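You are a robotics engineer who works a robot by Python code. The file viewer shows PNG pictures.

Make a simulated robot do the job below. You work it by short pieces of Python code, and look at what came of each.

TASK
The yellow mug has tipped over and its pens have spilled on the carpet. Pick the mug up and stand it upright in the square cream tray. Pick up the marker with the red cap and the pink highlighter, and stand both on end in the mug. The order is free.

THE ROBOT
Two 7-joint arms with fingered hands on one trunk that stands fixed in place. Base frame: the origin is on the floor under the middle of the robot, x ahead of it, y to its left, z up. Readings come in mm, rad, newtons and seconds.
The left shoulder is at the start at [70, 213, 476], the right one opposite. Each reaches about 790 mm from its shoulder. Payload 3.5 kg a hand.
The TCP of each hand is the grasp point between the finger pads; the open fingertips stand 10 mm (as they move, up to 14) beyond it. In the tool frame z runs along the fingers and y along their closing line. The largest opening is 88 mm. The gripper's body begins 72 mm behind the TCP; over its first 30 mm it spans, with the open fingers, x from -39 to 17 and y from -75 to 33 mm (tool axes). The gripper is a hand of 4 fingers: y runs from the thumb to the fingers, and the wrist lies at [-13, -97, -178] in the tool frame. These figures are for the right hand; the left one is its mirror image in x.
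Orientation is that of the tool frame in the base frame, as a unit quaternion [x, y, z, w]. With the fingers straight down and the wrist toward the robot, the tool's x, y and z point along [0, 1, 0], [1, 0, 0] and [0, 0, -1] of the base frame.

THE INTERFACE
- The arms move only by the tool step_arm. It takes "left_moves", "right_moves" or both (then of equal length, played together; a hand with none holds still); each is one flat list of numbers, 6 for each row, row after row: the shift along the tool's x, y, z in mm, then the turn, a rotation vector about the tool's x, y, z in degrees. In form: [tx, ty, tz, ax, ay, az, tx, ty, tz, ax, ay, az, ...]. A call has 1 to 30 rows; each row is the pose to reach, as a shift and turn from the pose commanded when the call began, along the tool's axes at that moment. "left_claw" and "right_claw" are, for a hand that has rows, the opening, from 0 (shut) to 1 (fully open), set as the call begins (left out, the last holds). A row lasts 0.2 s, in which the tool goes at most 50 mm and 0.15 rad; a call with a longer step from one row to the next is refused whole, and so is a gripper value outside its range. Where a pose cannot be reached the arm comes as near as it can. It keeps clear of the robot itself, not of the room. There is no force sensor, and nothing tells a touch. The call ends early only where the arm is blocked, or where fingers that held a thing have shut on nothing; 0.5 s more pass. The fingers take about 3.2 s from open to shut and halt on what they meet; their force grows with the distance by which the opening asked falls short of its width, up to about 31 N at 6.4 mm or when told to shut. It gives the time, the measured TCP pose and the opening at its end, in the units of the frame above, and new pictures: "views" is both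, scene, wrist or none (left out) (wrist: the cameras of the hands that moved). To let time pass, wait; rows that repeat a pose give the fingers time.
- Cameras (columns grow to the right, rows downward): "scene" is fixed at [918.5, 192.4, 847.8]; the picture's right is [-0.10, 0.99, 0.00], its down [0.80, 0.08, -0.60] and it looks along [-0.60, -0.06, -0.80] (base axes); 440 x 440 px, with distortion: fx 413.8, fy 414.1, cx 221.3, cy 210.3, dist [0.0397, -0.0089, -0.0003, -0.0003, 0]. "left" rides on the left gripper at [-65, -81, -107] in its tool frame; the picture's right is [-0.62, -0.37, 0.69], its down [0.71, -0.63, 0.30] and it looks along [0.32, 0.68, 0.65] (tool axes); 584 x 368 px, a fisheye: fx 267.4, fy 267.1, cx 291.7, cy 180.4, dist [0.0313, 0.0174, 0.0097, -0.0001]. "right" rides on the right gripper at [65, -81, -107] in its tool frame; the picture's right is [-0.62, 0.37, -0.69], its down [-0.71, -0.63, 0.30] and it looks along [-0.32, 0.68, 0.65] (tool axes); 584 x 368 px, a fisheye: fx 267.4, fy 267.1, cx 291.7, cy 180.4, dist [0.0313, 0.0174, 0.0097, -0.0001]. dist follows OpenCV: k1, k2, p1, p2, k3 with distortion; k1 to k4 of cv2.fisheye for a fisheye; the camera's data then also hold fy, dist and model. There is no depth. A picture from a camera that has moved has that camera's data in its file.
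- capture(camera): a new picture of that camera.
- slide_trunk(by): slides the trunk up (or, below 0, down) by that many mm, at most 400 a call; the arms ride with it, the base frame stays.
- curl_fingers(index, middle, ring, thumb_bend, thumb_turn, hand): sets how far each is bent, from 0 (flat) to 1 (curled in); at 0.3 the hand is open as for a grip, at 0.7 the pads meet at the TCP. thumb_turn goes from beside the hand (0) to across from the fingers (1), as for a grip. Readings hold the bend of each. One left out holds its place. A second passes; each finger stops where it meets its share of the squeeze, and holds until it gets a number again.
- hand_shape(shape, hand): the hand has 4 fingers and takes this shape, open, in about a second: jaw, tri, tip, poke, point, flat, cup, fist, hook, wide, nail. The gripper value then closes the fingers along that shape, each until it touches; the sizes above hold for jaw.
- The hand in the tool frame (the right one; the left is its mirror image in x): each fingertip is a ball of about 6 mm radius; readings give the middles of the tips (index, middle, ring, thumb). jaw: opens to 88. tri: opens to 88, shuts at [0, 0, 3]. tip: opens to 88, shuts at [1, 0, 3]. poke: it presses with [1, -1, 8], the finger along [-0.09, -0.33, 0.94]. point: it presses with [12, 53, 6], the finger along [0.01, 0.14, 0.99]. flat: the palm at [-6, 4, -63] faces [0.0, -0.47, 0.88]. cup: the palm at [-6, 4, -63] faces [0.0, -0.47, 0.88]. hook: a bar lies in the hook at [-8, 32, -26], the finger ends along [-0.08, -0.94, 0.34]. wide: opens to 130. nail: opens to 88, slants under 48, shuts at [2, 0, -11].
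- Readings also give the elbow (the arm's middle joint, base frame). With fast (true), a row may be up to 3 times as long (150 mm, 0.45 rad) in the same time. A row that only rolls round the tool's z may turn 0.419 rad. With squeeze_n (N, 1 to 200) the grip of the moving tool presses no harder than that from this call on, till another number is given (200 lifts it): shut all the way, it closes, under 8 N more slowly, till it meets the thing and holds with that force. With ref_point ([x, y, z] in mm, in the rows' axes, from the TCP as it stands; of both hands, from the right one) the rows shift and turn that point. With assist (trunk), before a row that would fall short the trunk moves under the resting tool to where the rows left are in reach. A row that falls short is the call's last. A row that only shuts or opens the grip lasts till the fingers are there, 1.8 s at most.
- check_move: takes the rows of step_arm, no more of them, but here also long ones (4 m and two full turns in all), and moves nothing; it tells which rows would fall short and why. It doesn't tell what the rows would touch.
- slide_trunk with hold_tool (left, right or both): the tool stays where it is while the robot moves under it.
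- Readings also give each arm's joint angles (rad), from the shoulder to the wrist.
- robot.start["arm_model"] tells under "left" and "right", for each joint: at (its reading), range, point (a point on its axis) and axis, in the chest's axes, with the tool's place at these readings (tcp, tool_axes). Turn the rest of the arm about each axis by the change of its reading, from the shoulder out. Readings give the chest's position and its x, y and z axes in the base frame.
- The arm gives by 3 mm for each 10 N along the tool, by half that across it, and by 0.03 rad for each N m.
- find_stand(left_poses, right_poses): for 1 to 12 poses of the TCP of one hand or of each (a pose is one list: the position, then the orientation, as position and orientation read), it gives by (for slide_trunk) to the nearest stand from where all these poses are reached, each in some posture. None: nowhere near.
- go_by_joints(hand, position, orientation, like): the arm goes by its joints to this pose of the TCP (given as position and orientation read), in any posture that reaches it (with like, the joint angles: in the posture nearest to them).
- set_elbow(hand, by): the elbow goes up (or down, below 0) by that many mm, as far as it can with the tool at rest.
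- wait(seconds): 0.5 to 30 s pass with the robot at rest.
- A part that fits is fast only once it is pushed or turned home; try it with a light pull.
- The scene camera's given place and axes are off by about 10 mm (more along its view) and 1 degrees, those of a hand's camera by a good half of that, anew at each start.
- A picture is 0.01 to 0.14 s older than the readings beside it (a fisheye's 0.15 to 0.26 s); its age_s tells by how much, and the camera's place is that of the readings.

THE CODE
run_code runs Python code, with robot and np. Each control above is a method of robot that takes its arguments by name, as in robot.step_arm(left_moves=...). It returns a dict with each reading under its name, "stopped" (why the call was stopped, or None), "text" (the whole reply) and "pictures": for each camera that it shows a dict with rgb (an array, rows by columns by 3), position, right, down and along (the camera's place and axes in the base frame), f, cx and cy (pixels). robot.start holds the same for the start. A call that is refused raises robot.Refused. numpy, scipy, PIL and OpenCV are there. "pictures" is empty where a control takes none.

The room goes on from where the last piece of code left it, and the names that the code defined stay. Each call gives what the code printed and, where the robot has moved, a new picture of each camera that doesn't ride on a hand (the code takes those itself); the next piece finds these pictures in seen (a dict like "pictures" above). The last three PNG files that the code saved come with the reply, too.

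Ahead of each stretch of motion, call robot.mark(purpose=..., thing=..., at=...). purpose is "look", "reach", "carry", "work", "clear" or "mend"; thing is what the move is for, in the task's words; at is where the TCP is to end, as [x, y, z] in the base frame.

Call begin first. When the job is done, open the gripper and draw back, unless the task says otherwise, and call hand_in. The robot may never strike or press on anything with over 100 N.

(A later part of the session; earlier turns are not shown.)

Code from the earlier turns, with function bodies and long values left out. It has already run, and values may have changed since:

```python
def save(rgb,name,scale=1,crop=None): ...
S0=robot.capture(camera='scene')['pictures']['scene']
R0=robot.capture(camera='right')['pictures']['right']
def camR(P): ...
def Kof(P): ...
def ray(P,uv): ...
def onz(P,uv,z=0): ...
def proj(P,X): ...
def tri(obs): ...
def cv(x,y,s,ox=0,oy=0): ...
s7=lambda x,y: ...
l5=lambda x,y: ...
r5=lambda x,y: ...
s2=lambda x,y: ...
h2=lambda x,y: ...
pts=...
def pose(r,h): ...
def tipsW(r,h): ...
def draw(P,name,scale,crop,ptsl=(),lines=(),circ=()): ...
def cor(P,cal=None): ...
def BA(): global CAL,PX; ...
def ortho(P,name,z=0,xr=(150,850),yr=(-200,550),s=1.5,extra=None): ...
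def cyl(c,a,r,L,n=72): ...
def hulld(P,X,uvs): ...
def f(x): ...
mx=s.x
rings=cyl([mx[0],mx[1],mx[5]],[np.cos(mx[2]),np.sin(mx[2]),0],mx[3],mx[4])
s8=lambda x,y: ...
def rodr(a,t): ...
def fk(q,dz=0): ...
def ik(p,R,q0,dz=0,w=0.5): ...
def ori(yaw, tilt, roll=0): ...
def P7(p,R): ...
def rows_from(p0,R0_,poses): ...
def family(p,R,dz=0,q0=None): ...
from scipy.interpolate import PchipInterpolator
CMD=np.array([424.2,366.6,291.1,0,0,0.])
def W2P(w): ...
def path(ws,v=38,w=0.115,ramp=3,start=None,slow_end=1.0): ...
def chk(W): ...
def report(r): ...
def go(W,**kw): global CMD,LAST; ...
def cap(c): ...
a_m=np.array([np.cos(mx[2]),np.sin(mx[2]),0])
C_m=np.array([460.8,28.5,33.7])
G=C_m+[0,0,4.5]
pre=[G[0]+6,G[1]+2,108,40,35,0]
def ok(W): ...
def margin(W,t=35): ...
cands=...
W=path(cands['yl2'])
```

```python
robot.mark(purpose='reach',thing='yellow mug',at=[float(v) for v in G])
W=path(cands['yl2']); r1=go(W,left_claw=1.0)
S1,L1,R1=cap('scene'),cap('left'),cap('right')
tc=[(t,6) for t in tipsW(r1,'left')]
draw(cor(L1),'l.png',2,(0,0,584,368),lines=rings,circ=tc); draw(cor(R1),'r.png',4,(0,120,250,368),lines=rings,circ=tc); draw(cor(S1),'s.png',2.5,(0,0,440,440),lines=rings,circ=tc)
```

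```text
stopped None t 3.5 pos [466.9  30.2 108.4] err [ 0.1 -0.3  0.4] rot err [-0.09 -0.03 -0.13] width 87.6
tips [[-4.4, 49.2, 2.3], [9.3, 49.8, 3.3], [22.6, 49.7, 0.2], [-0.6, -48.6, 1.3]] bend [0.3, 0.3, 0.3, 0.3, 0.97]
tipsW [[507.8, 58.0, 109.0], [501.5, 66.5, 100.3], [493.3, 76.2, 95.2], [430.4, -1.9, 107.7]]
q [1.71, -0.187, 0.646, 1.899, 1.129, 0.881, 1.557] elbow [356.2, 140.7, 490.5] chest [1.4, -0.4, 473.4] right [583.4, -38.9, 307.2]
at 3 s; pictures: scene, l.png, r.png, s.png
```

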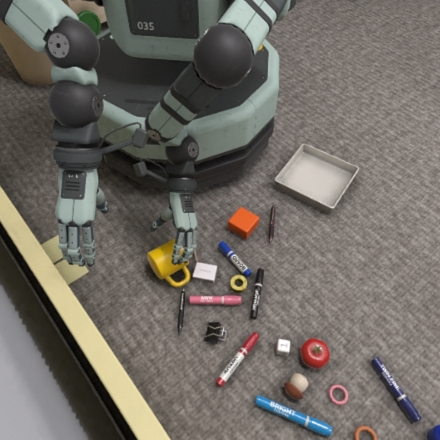

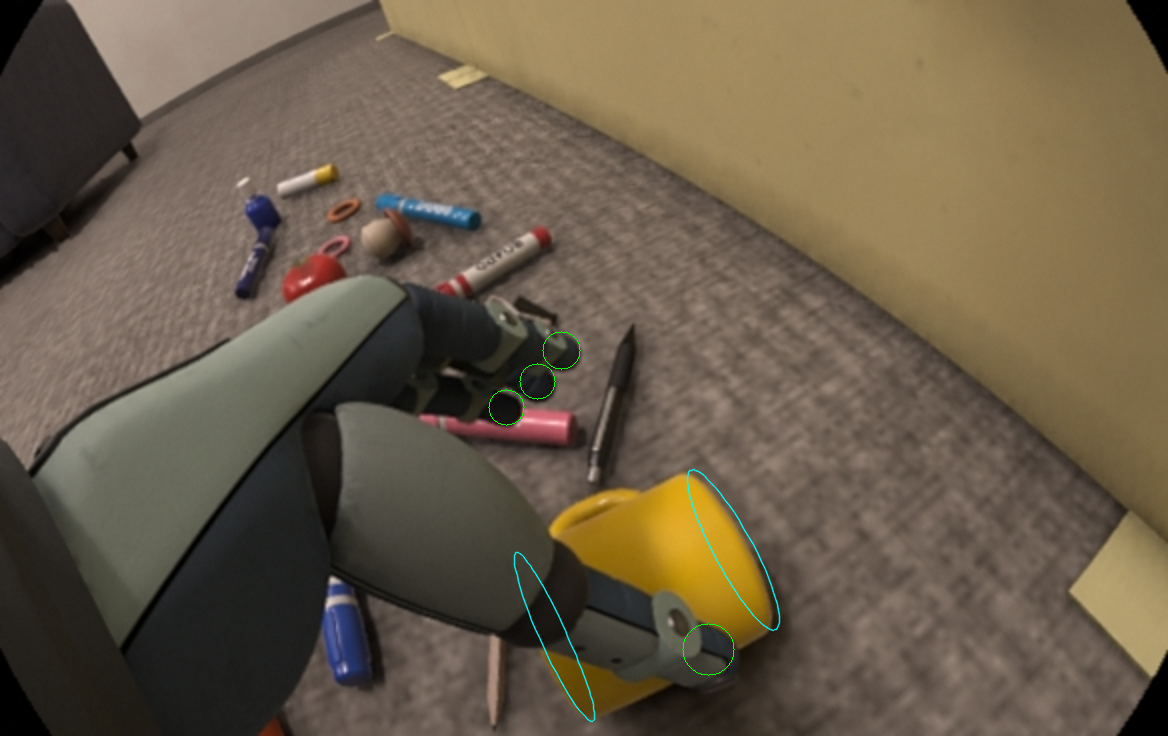

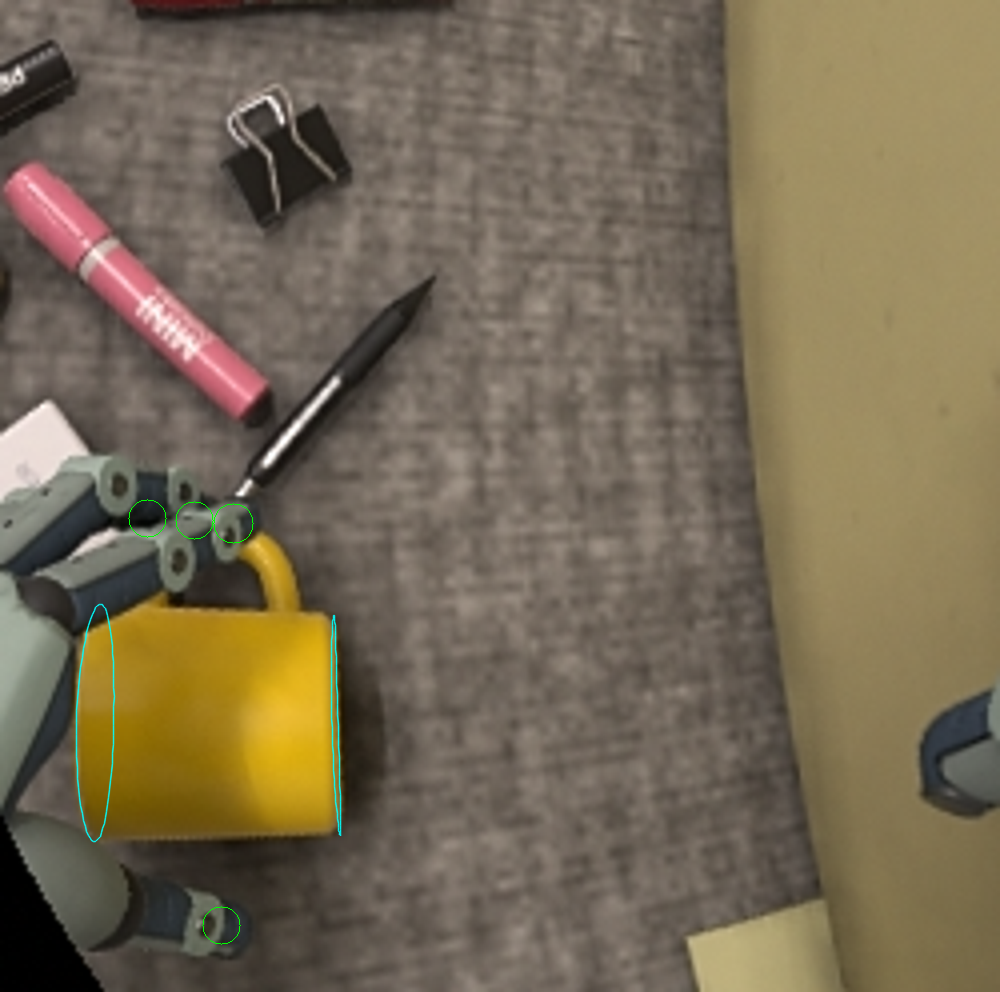

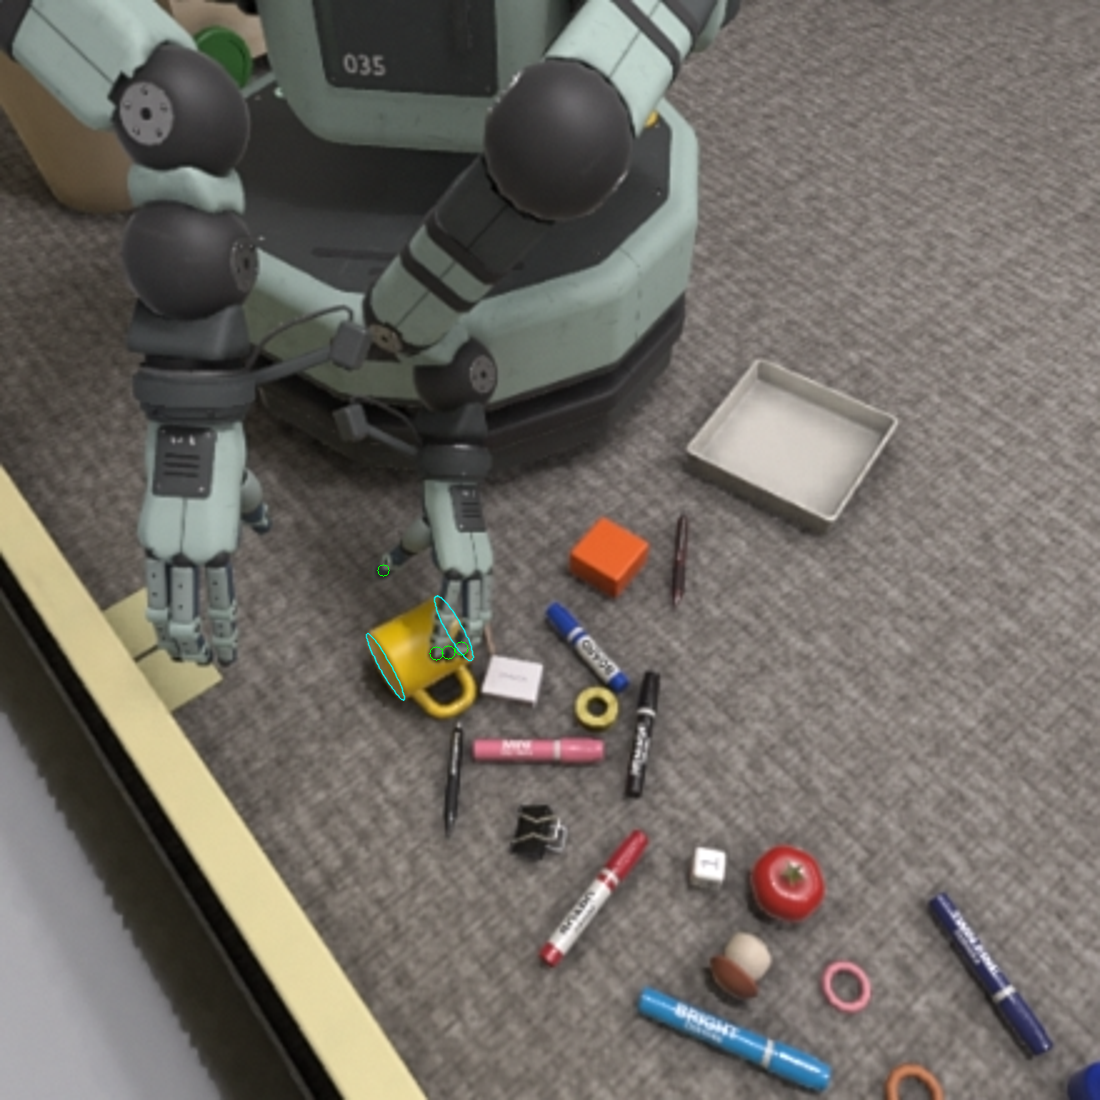

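```python
W=path([[G[0]+1,G[1]+.3,78,40,35,0],[*G,40,35,0]],v=20,ramp=2); t=chk(W); print(len(W),t)
if t.startswith('every'):
    r=go(W)
    if not r['stopped'] and np.linalg.norm(np.array(r['left_position'])-G)<3:
        r2=go([CMD]*2,left_claw=0.0)
        S2,L2,R2=cap('scene'),cap('left'),cap('right')
        tc=[(t,6) for t in tipsW(r2,'left')]
        draw(cor(L2),'l.png',2,(0,0,584,368),lines=rings,circ=tc); draw(cor(R2),'r.png',6,(0,220,130,350),lines=rings,circ=tc); draw(cor(S2),'s.png',8,(120,200,240,320),lines=rings,circ=tc)
```

```text
5 every row is in reach
left fingertips at the last pose, as now bent (base frame): [[502.0, 56.0, 40.0], [495.0, 65.0, 31.0], [487.0, 75.0, 26.0], [423.0, -4.0, 38.0]]
stopped None t 5.2 pos [461.6  29.2  38.3] err [0.8 0.7 0.1] rot err [-0.2  -0.01 -0.21] width 87.6
tips [[-4.4, 49.2, 2.3], [9.3, 49.8, 3.3], [22.6, 49.7, 0.2], [-0.6, -48.6, 1.3]] bend [0.3, 0.3, 0.3, 0.3, 0.97]
tipsW [[502.6, 56.9, 38.9], [496.2, 65.4, 30.1], [488.0, 75.1, 25.0], [425.0, -2.9, 37.7]]
q [1.491, -0.194, 0.571, 1.689, 1.012, 0.977, 1.419] elbow [354.9, 141.4, 427.1] chest [2.4, -0.4, 476.5] right [583.4, -38.8, 307.2]
stopped None t 7.0 pos [461.9  28.   39.2] err [ 1.1 -0.5  1. ] rot err [-0.2  -0.01 -0.21] width 57.7
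tips [[-4.6, 36.0, 2.7], [10.5, 36.6, 3.0], [23.7, 34.3, 0.2], [-1.0, -37.2, 2.8]] bend [0.43, 0.43, 0.44, 0.47, 0.98]
tipsW [[493.0, 47.0, 39.6], [485.6, 56.7, 30.6], [475.9, 64.7, 25.3], [434.9, 2.3, 37.6]]
q [1.492, -0.194, 0.571, 1.693, 1.012, 0.977, 1.419] elbow [353.2, 139.3, 428.0] chest [2.3, -0.4, 476.5] right [583.4, -38.9, 307.3]
at 7 s; pictures: scene, l.png, r.png, s.png
```

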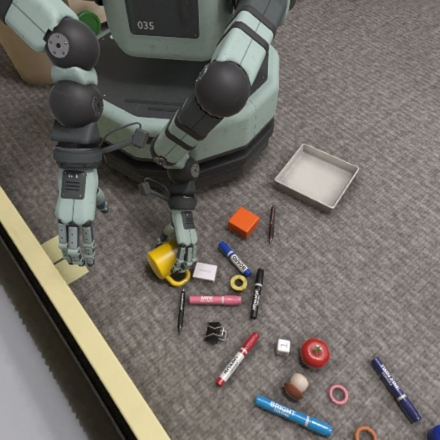

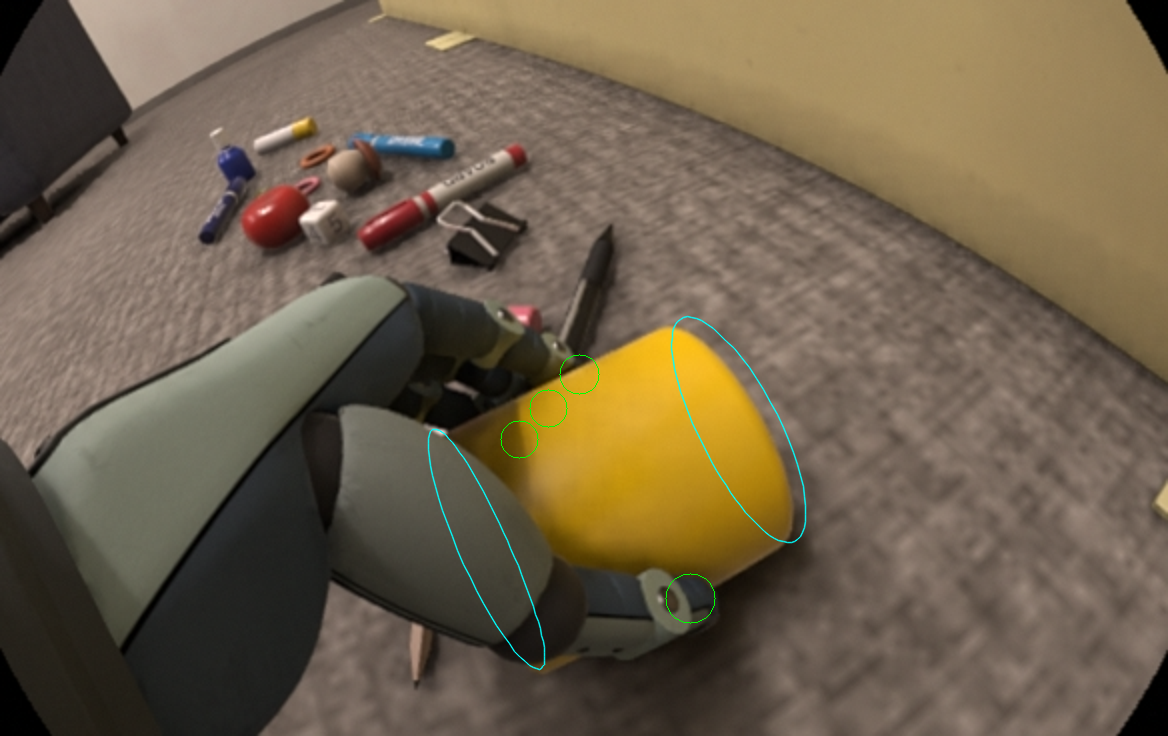

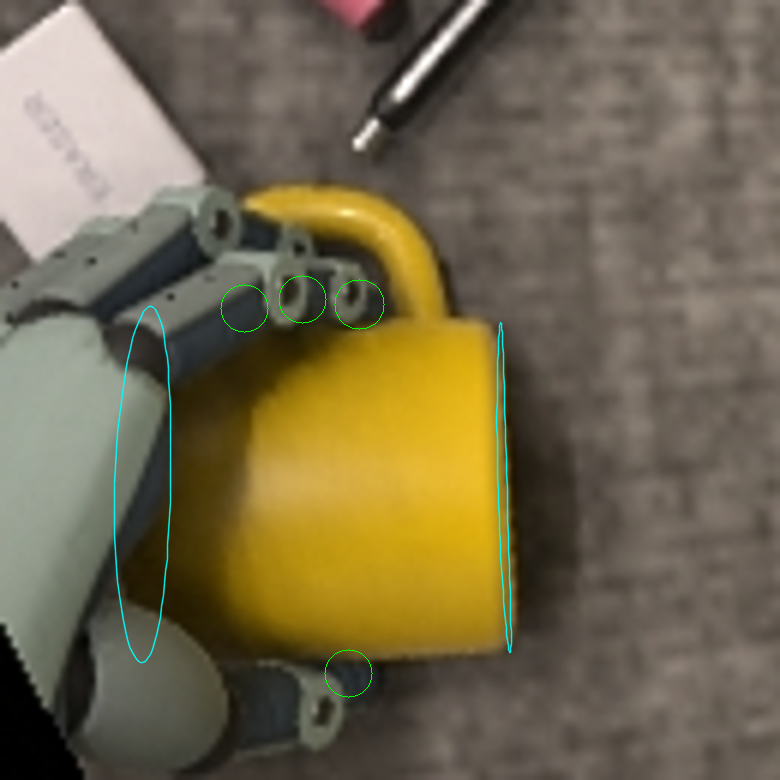

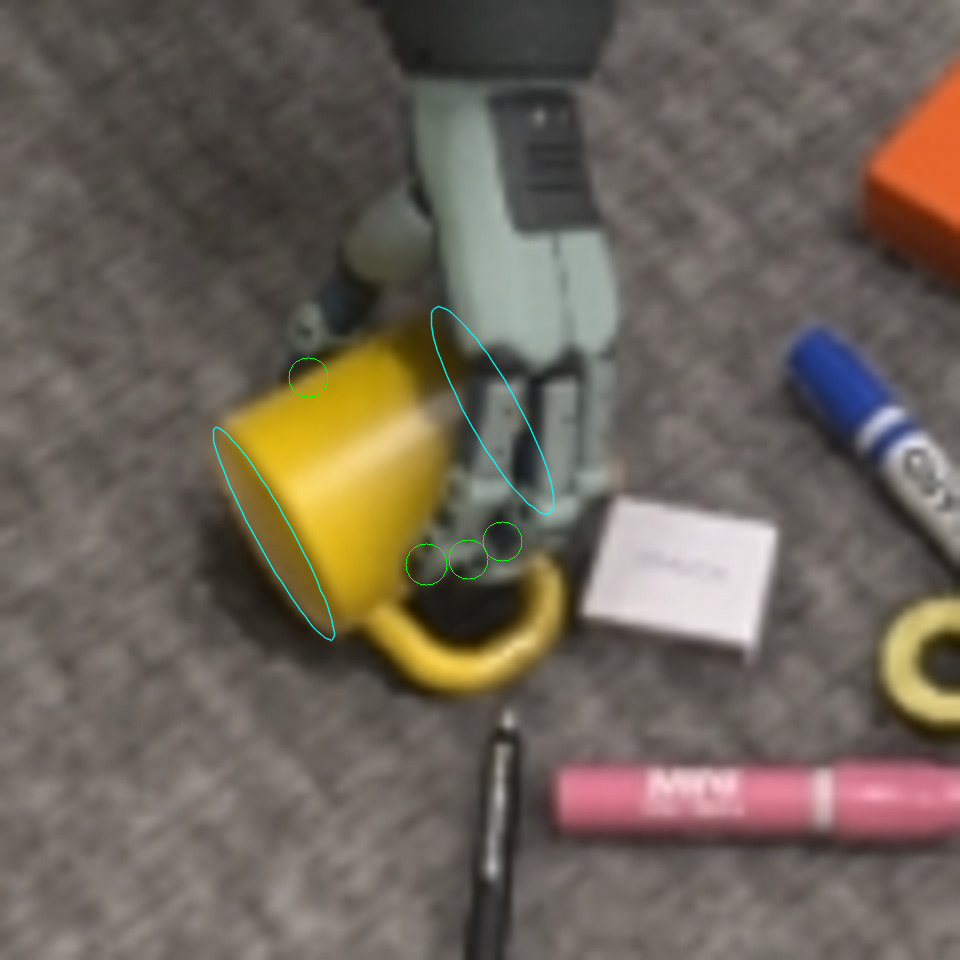

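```python
save(S1['rgb'],'t.png',8,(260,120,380,240))
robot.mark(purpose='carry',thing='yellow mug',at=[165.,380.,40.])
W=path([[464,31,65,40,34,0],[466,42,95,41,29,0]],v=16,ramp=2); t=chk(W); print(len(W),t)
if t.startswith('every'):
    r3=go(W)
    p2,Rr2=pose(r2,'left'); p3,Rr3=pose(r3,'left')
    mc_t=Rr2.inv().apply(C_m-p2); ma_t=Rr2.inv().apply(a_m)
    rg=cyl(p3+Rr3.apply(mc_t),Rr3.apply(ma_t),33,72)
    S3,L3,R3=cap('scene'),cap('left'),cap('right')
    draw(cor(L3),'l.png',2,(0,0,584,368),lines=rg); draw(cor(R3),'r.png',6,(0,220,130,350),lines=rg)
```

```text
5 every row is in reach
left fingertips at the last pose, as now bent (base frame): [[496.0, 62.0, 95.0], [489.0, 71.0, 88.0], [479.0, 81.0, 84.0], [440.0, 16.0, 93.0]]
stopped None t 8.5 pos [465.1  42.5  95.2] err [-0.9  0.5  0.2] rot err [-0.01 -0.01 -0.05] width 50.9
tips [[-4.6, 36.0, 2.7], [9.0, 36.0, 3.2], [23.7, 34.3, 0.2], [-1.0, -37.2, 2.8]] bend [0.43, 0.43, 0.44, 0.5, 0.99]
tipsW [[495.8, 62.1, 95.1], [488.2, 70.9, 88.0], [477.5, 80.6, 83.5], [438.5, 16.4, 93.2]]
q [1.679, -0.141, 0.693, 1.857, 1.159, 0.803, 1.44] elbow [361.3, 152.1, 486.2] chest [2.4, -0.4, 476.5] right [583.5, -38.8, 307.1]
at 8 s; pictures: scene, t.png, l.png, r.png
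```

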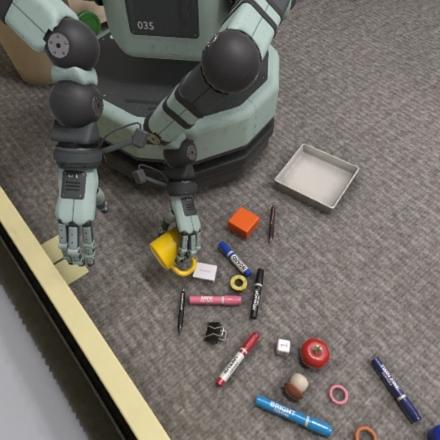

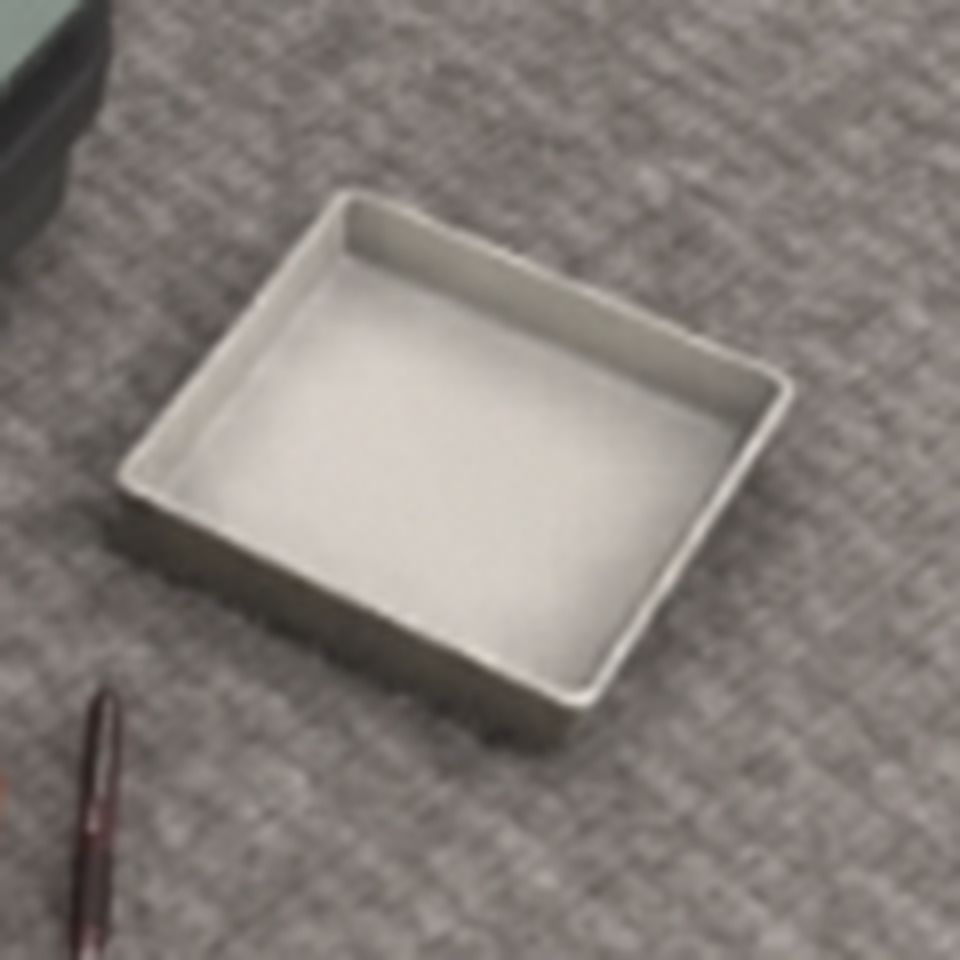

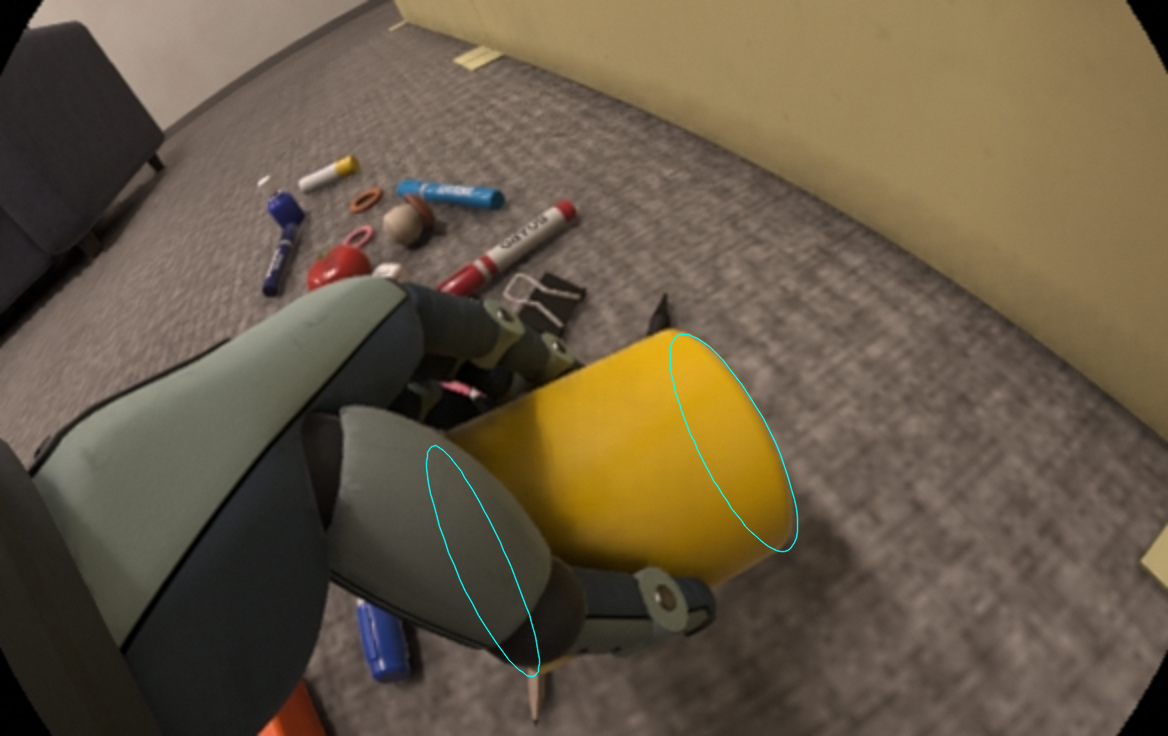

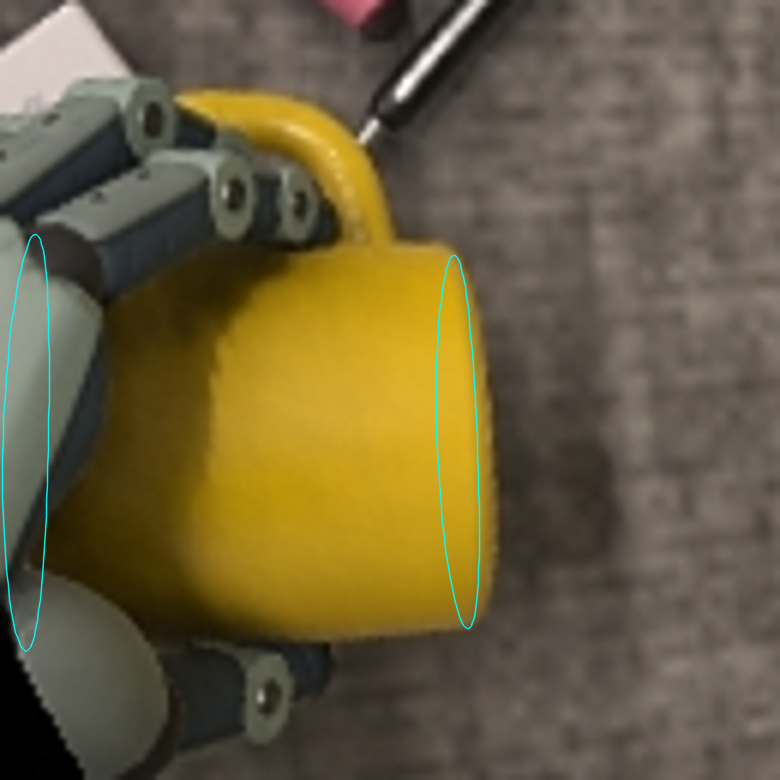

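```python
c=onz(cor(S1),[s8(113,480),s8(344,184),s8(800,380),s8(588,712)],30); TC=c.mean(0); print(c,TC,[np.linalg.norm(c[i]-c[i-1]) for i in range(4)])
TRAY=c
print(mc_t,ma_t, ori(100,-55).apply(ma_t), ori(100,-55).apply(mc_t), ori(100,-55).apply([-65,-81,-107]))
tgt=np.array([TC[0]+6,TC[1]+2])-ori(100,-55).apply(mc_t)[:2]
W=path([[445,125,135,54,10,0],[372,262,150,74,-20,0],[250,358,130,93,-48,0],[tgt[0],tgt[1],80,100,-55,0]],v=34,w=.1); t=chk(W); print(len(W),t); print(W[-6:])
if t.startswith('every') and len(W)<=30:
    robot.mark(purpose='carry',thing='yellow mug',at=[float(tgt[0]),float(tgt[1]),40.])
    r4=go(W)
    p4,Rr4=pose(r4,'left')
    rg=cyl(p4+Rr4.apply(mc_t),Rr4.apply(ma_t),33,72)+[np.vstack([TRAY,TRAY[:1]]),np.vstack([TRAY,TRAY[:1]])*[1,1,0]]
    S4,L4=cap('scene'),cap('left')
    tc=[(t,6) for t in tipsW(r4,'left')]
    draw(cor(L4),'l.png',2,(0,0,584,368),lines=rg); draw(cor(S4),'s.png',7,(250,100,390,240),lines=rg,circ=tc)
```

```text
[[194.72 266.26  30.  ]
 [ 47.23 345.09  30.  ]
 [126.72 496.56  30.  ]
 [276.04 416.4   30.  ]] [161.18 381.08  30.  ] [np.float64(170.74196327706966), np.float64(167.2360783071027), np.float64(171.0597504614134), np.float64(169.47590774542158)]
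[ 4.06 -0.51  3.87] [ 0.82 -0.   -0.58] [ 0. -0.  1.] [-5.33 -1.46  1.1 ] [137.1  -58.08   8.13]
22 every row is in reach
left fingertips at the last pose, as now bent (base frame): [[166.0, 419.0, 75.0], [159.0, 419.0, 86.0], [153.0, 417.0, 99.0], [177.0, 348.0, 78.0]]
[[277.48 343.11 136.64  89.61 -43.71   0.  ]
 [250.55 357.73 130.14  92.94 -47.93   0.  ]
 [223.23 369.28 117.37  95.77 -51.05   0.  ]
 [197.69 377.76  99.29  98.02 -53.29   0.  ]
 [180.94 382.42  86.43  99.35 -54.48   0.  ]
 [172.5  384.54  80.   100.   -55.     0.  ]]
stopped None t 13.2 pos [171.1 385.2  80.9] err [-1.4   0.66  0.9 ] rot err [0.05 0.14 0.06] width 50.3
tips [[-5.5, 35.9, 2.7], [9.0, 36.0, 3.2], [23.7, 34.3, 0.2], [0.4, -36.9, 1.9]] bend [0.44, 0.43, 0.44, 0.52, 0.99]
tipsW [[165.7, 420.7, 74.9], [157.2, 419.3, 86.5], [151.6, 416.6, 100.3], [175.8, 348.6, 80.1]]
q [1.614, 0.339, 0.169, 1.812, 1.066, -0.499, 0.956] elbow [352.0, 307.5, 459.6] chest [0.6, 0.8, 473.8] right [583.4, -38.5, 307.3]
at 13 s; pictures: scene, l.png, s.png
```

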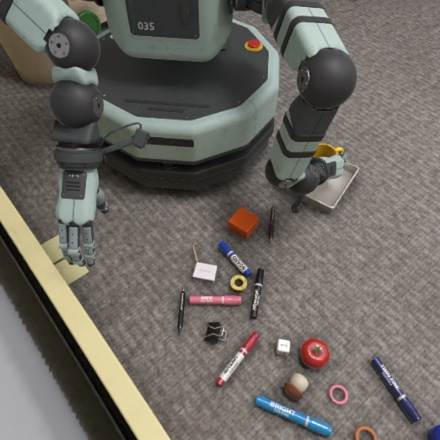

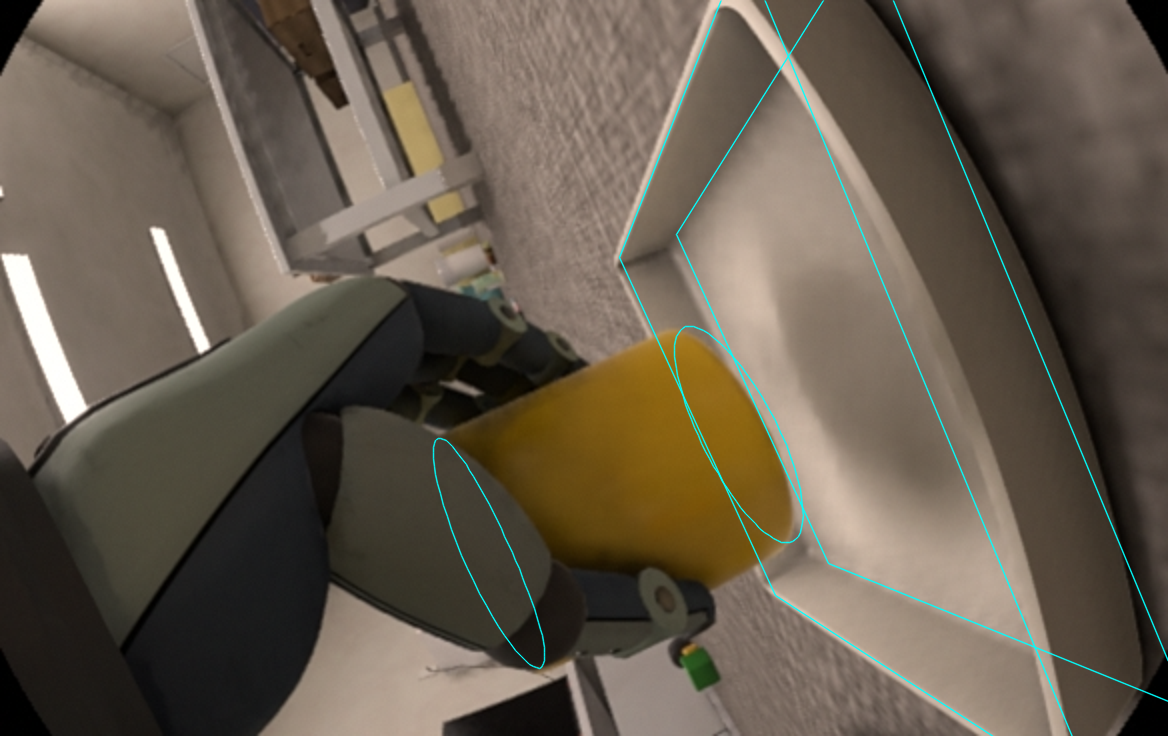

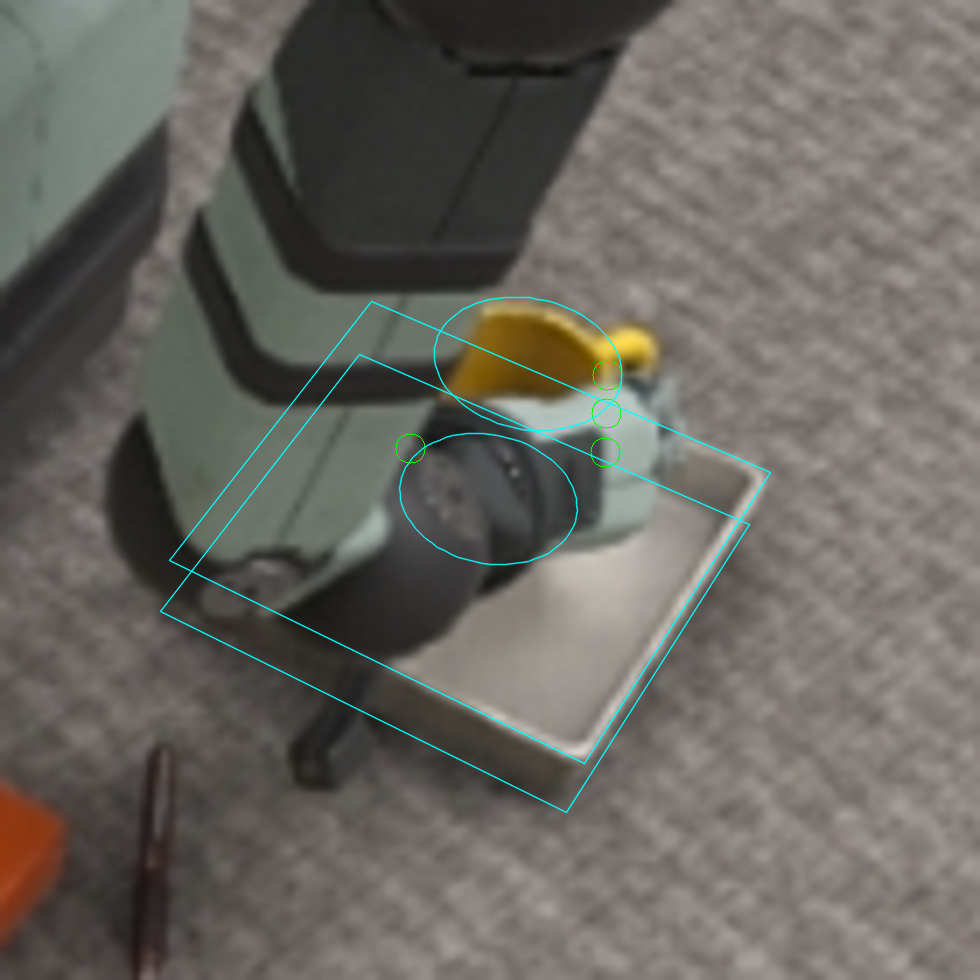

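```python
W=path([[tgt[0],tgt[1],37.5,100,-55,0]],v=14,ramp=2,slow_end=2); t=chk(W); print(len(W),t,W[:,2])
if t.startswith('every'):
    r5=go(W)
    p5,Rr5=pose(r5,'left')
    rg=cyl(p5+Rr5.apply(mc_t),Rr5.apply(ma_t),33,72)
    S5,L5=cap('scene'),cap('left')
    draw(cor(L5),'l.png',2,(0,0,584,368)); draw(cor(S5),'s.png',7,(250,100,390,240),lines=rg)
```

```text
6 every row is in reach
left fingertips at the last pose, as now bent (base frame): [[167.0, 420.0, 31.0], [159.0, 419.0, 44.0], [153.0, 417.0, 57.0], [177.0, 348.0, 37.0]] [74.69 64.06 53.44 45.47 40.16 37.5 ]
stopped None t 14.7 pos [171.8 386.7  40.1] err [-0.7   2.16  2.6 ] rot err [0.15 0.15 0.01] width 48.8
tips [[-4.1, 34.8, 2.9], [10.1, 35.3, 2.7], [23.7, 34.3, 0.2], [-1.2, -37.2, 2.3]] bend [0.43, 0.43, 0.44, 0.53, 0.99]
tipsW [[165.7, 421.0, 35.2], [157.8, 420.1, 46.9], [152.3, 418.0, 59.5], [177.1, 349.9, 37.7]]
q [1.473, 0.302, 0.171, 1.651, 1.03, -0.513, 0.939] elbow [349.5, 294.7, 418.0] chest [0.6, 0.7, 473.9] right [583.4, -38.6, 307.4]
at 15 s; pictures: scene, l.png, s.png
```

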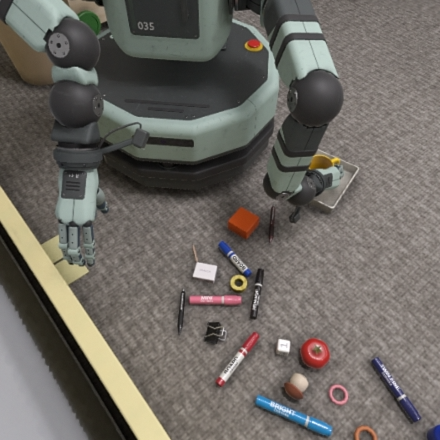

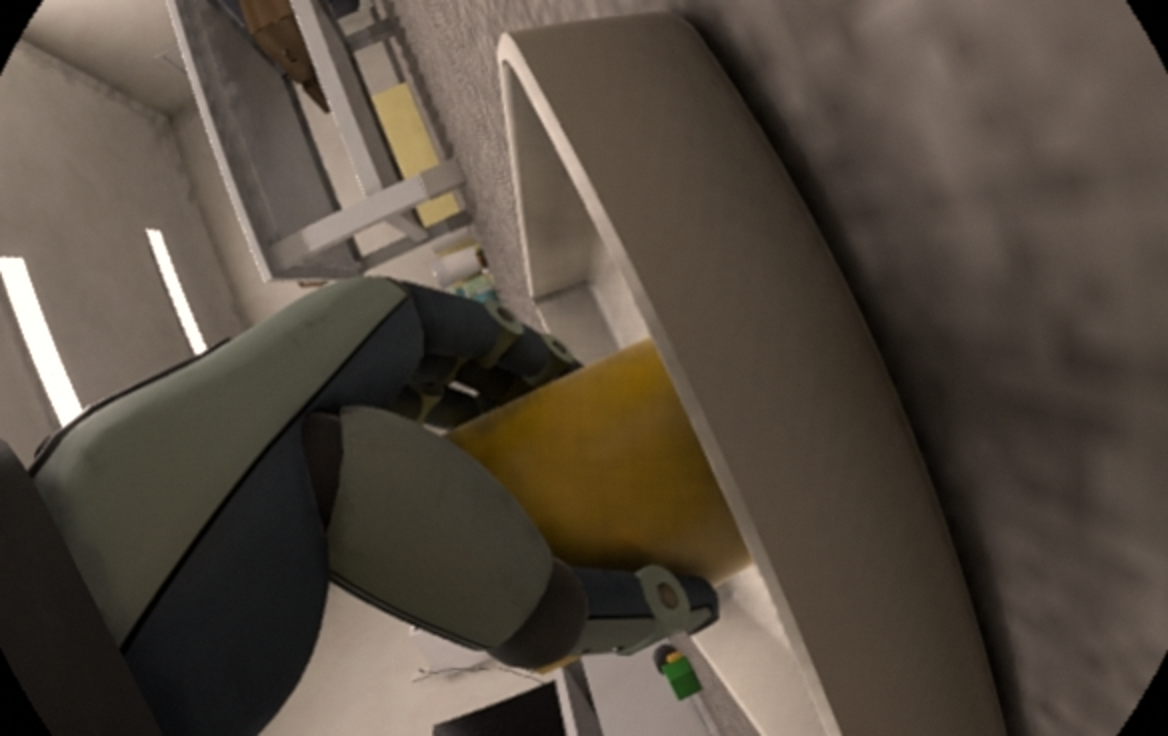

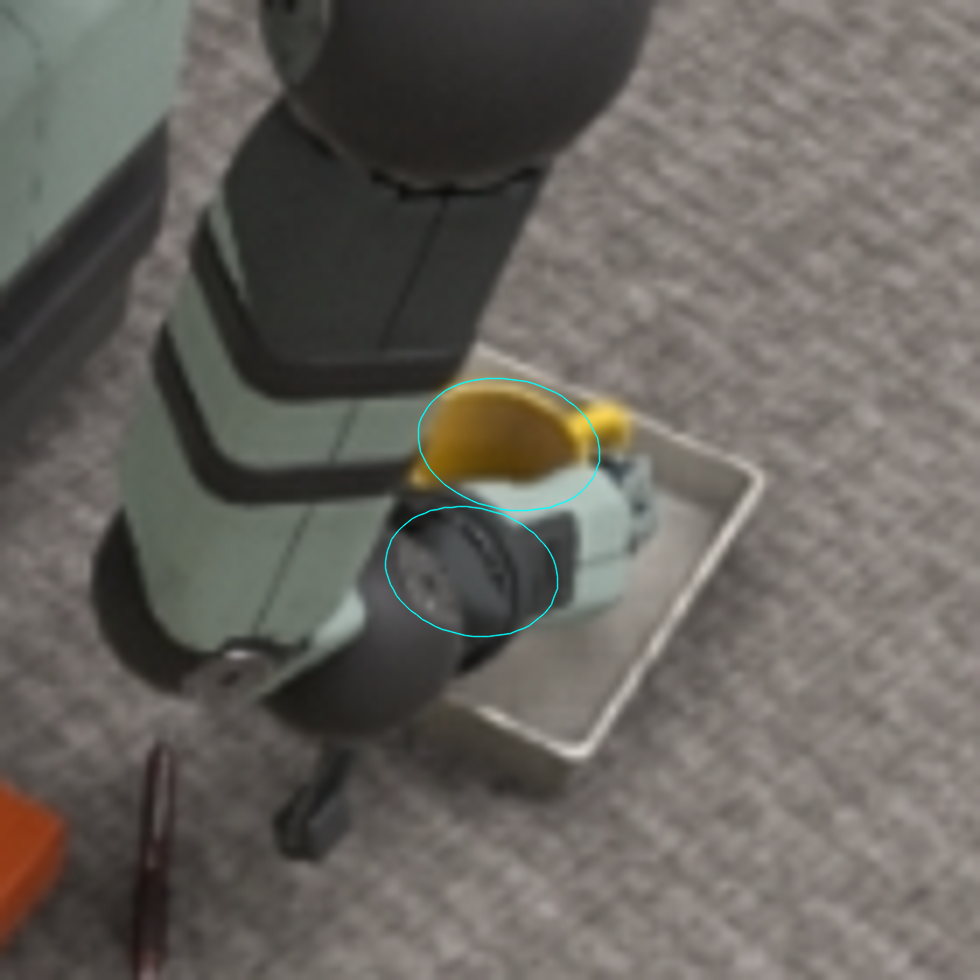

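```python
zt=ori(100,-55).apply([0,0,1]); p=CMD[:3].copy()
W=[CMD.copy()]+list(path([[*(p-zt*35+[0,0,8]),100,-55,0],[*(p-zt*85+[0,0,40]),94,-49,0]],v=30,ramp=2)); t=chk(W); print(len(W),t)
if t.startswith('every'):
    robot.mark(purpose='clear',thing='yellow mug',at=[float(v) for v in W[-1][:3]])
    r6=go(W,left_claw=1.0)
    S6,L6=cap('scene'),cap('left')
    draw(cor(L6),'l.png',2,(0,0,584,368),lines=rg); draw(cor(S6),'s.png',7,(250,100,390,240),lines=rg)
```

```text
6 every row is in reach
left fingertips at the last pose, as now bent (base frame): [[239.0, 432.0, 122.0], [230.0, 432.0, 132.0], [223.0, 431.0, 144.0], [243.0, 360.0, 125.0]]
stopped None t 17.4 pos [241.1 397.1 129.3] err [0.03 0.47 3.05] rot err [-0.02 -0.28 -0.2 ] width 86.2
tips [[-5.1, 48.7, 2.8], [9.5, 49.6, 3.6], [23.1, 50.5, 0.5], [-0.1, -50.9, 1.3]] bend [0.31, 0.3, 0.3, 0.27, 0.97]
tipsW [[239.1, 445.8, 123.6], [228.9, 446.0, 134.0], [222.2, 446.5, 146.3], [243.6, 346.3, 128.4]]
q [1.826, 0.279, 0.133, 1.845, 1.107, -0.499, 0.867] elbow [352.7, 289.2, 518.7] chest [0.6, 0.8, 473.8] right [583.4, -38.5, 307.2]
at 17 s; pictures: scene, l.png, s.png
```

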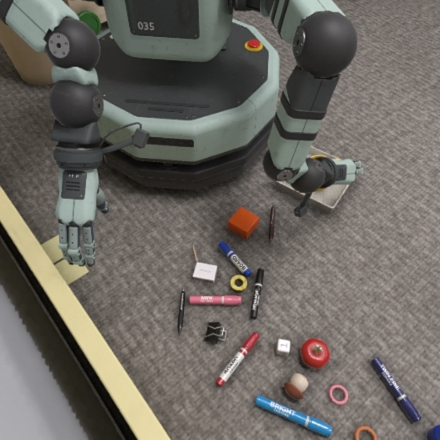

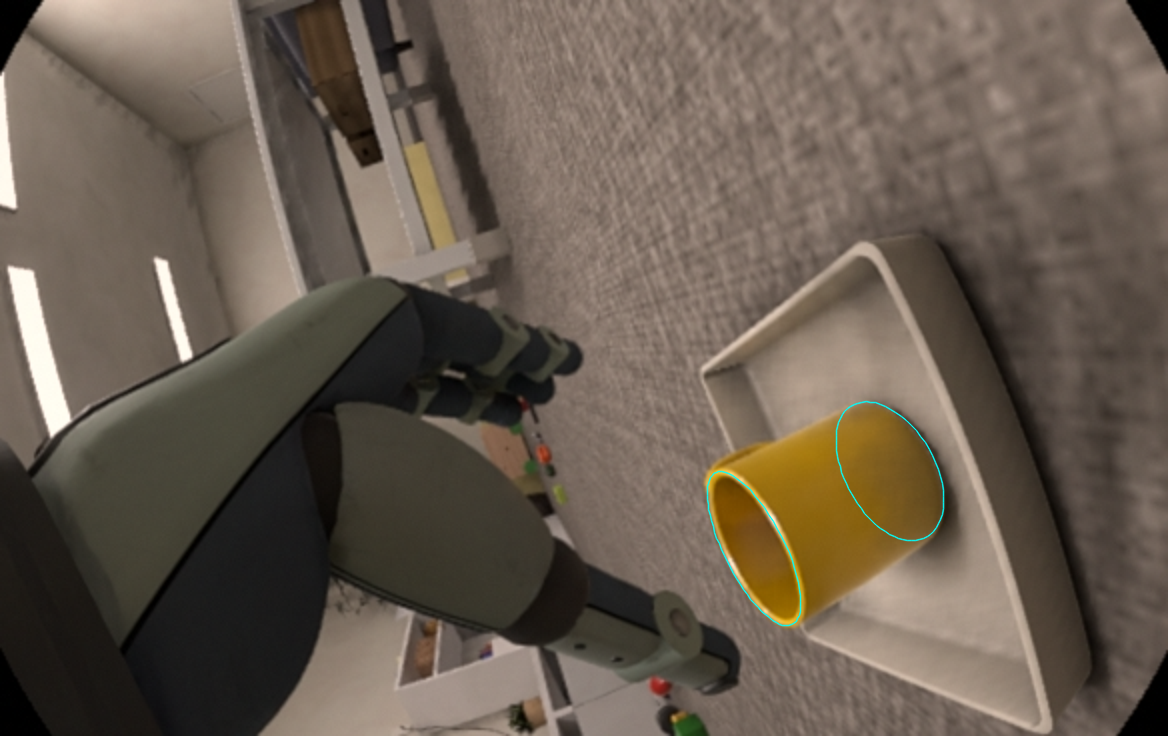

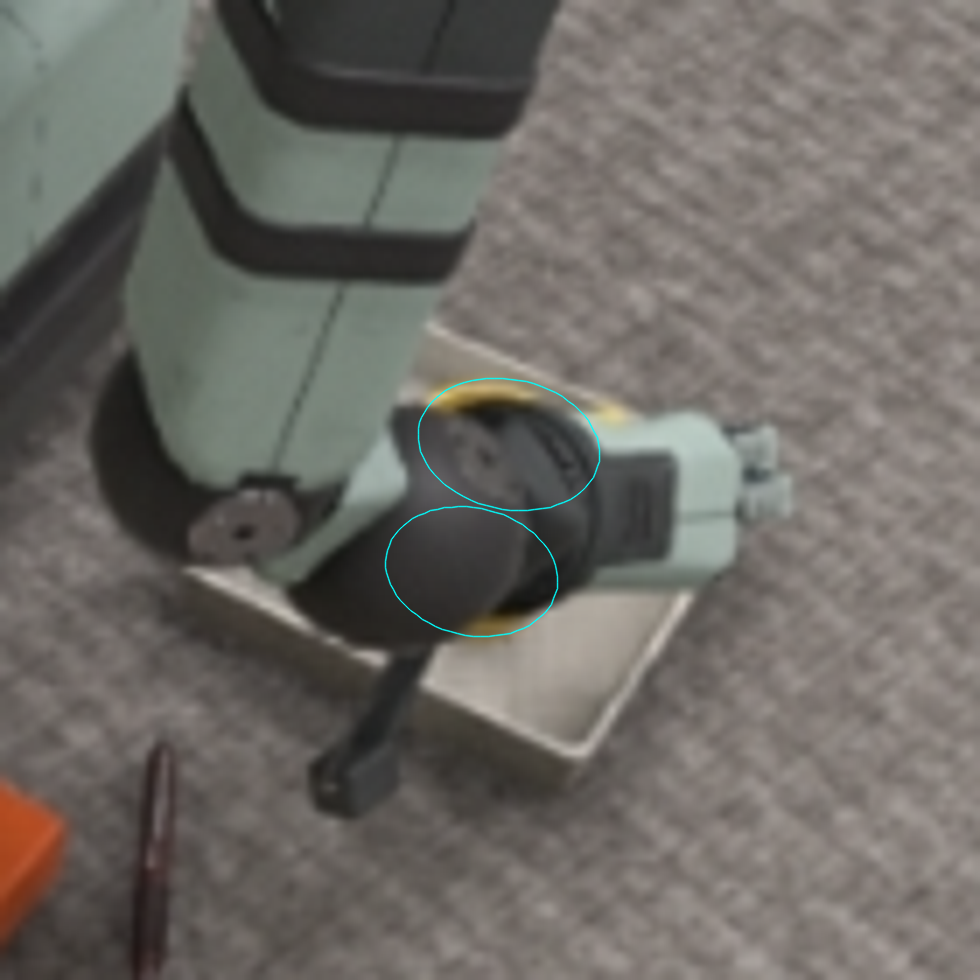

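```python
pts['pen_tip']+=[(L1,h2(633,323)),(L2,h2(611,224)),(L3,h2(665,293))]
pts['pen_end']+=[(L1,h2(593,479))]
pts['foot']=[(S0,s2(221,678)),(L1,h2(1070,592)),(R0,h2(344,709)),(L3,h2(1141,563))]
pts['pencil']=[(L1,h2(494,730)),(L2,h2(416,688)),(L3,h2(535,723))]
pts['t1']=[(S1,s8(794,382)),(L4,h2(616,261)),(L6,h2(701,372))]
pts['t2']=[(S1,s8(586,705)),(L6,h2(866,243)),(L5,h2(505,35))]
pts['t3']=[(S1,s8(118,479)),(L6,h2(1048,729))]
BA()
PK=dict(foot=np.array([544.5,88.5,8.7]),top=np.array([534.5,203.5,9.7])); RD=dict(foot=np.array([714,170.5,8.3]),top=np.array([606.5,240,9]))
def penl(D,r=8.7):
    a=D['top']-D['foot']; L=np.linalg.norm(a); a/=L
    return [x for s in np.linspace(0,L,5) for x in cyl(D['foot']+a*s,a,r,0)[:1]]
ln=penl(PK)+penl(RD,8.3)
draw(cor(L1),'a.png',7,(190,100,340,250),lines=ln);draw(cor(L2),'b.png',7,(160,50,310,200),lines=ln);draw(cor(R0),'c.png',7,(0,90,150,240),lines=ln)
```

```text
cost 37.076624950558326 160
{'scene': array([ -5.61,   0.66, -15.02,   0.09,  -0.73,   0.06]), 'left': array([-3.79, -2.19,  9.62, -0.27, -0.17,  0.05]), 'right': array([ 3.2 , -1.84, -7.7 , -0.19,  0.04,  0.1 ])}
pen_tip [623.79  79.37   5.28] [array([0.1, 0.9]), array([ 0.4, -0.5]), array([-0.2, -0.3]), array([-0.6,  0.5]), array([-0.2, -1.3]), array([0.7, 1.2])]
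pen_end [517.72  72.     4.69] [array([-0.2, -0.2]), array([-0. , -0.2]), array([ 0.1, -0.4]), array([-0.1,  0.3])]
pink_band [536.77 163.11  12.36] [array([ 0. , -0.5]), array([-0.5,  0. ]), array([0.2, 0.2])]
er1 [488.62  90.11  12.22] [array([-0.2,  0.1]), array([-0.2, -0. ]), array([-0.2,  0.2])]
er2 [493.7  138.5   13.23] [array([-0.1, -0.1]), array([-0. ,  0.1]), array([ 0., -0.])]
er3 [450.13  95.26  13.6 ] [array([ 0. , -0.3]), array([-0.3,  0.1]), array([0.1, 0.2])]
red_band [643.51 214.51  12.37] [array([-0.4, -0. ]), array([0.6, 0.2]), array([ 0.1, -0.8])]
die [629.5  295.48  21.62] [array([-0. ,  0.2]), array([ 0.3, -0. ]), array([-0.1, -0.3])]
ringp [707.06 403.85   3.25] [array([0.3, 0. ]), array([ 0.6, -0.1]), array([ 0.1, -0.2])]
blue_band [760.19 341.72  10.72] [array([ 0.4, -0.6]), array([-0.6, -0.3]), array([0.4, 0.4])]
tom [638.06 359.23  40.39] [array([-0.3,  0.1]), array([-0.5,  0. ]), array([-0.2,  0.3])]
foot [ 492.24 -153.72    0.99] [array([-0.1, -0. ]), array([-1.2, -0.4]), array([0.4, 0.5]), array([0.7, 0.2])]
pencil [394.43  80.98  -5.02] [array([-1.1, -0.8]), array([ 0.1, -0.1]), array([1.1, 0.9])]
t1 [125.33 497.69  30.8 ] [array([ 0.2, -0.1]), array([ 0.2, -1.1]), array([-0.2,  1.3])]
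t2 [271.3  419.04  29.55] [array([0.4, 0.1]), array([ 0.4, -0.5]), array([-0.1,  0.3])]
t3 [191.26 270.37  30.79] [array([ 0.3, -0.4]), array([0.1, 0. ])]
[array([0.2, 0.7]), array([0.3, 0.1]), array([-1.2, -0.1]), array([-0.3, -2.3]), array([-0.2,  0.6]), array([0.5, 0.3]), array([1.4, 0.1]), array([-3.1, -5.5]), array([-0. , -0.3]), array([-0.2, -0.1]), array([ 0.8, -0.3]), array([-0.3,  0.4]), array([0.3, 0.2]), array([-0. , -0.1]), array([-1.2, -0.5]), array([0.1, 0.6])]
at 17 s; pictures: a.png, b.png, c.png
```

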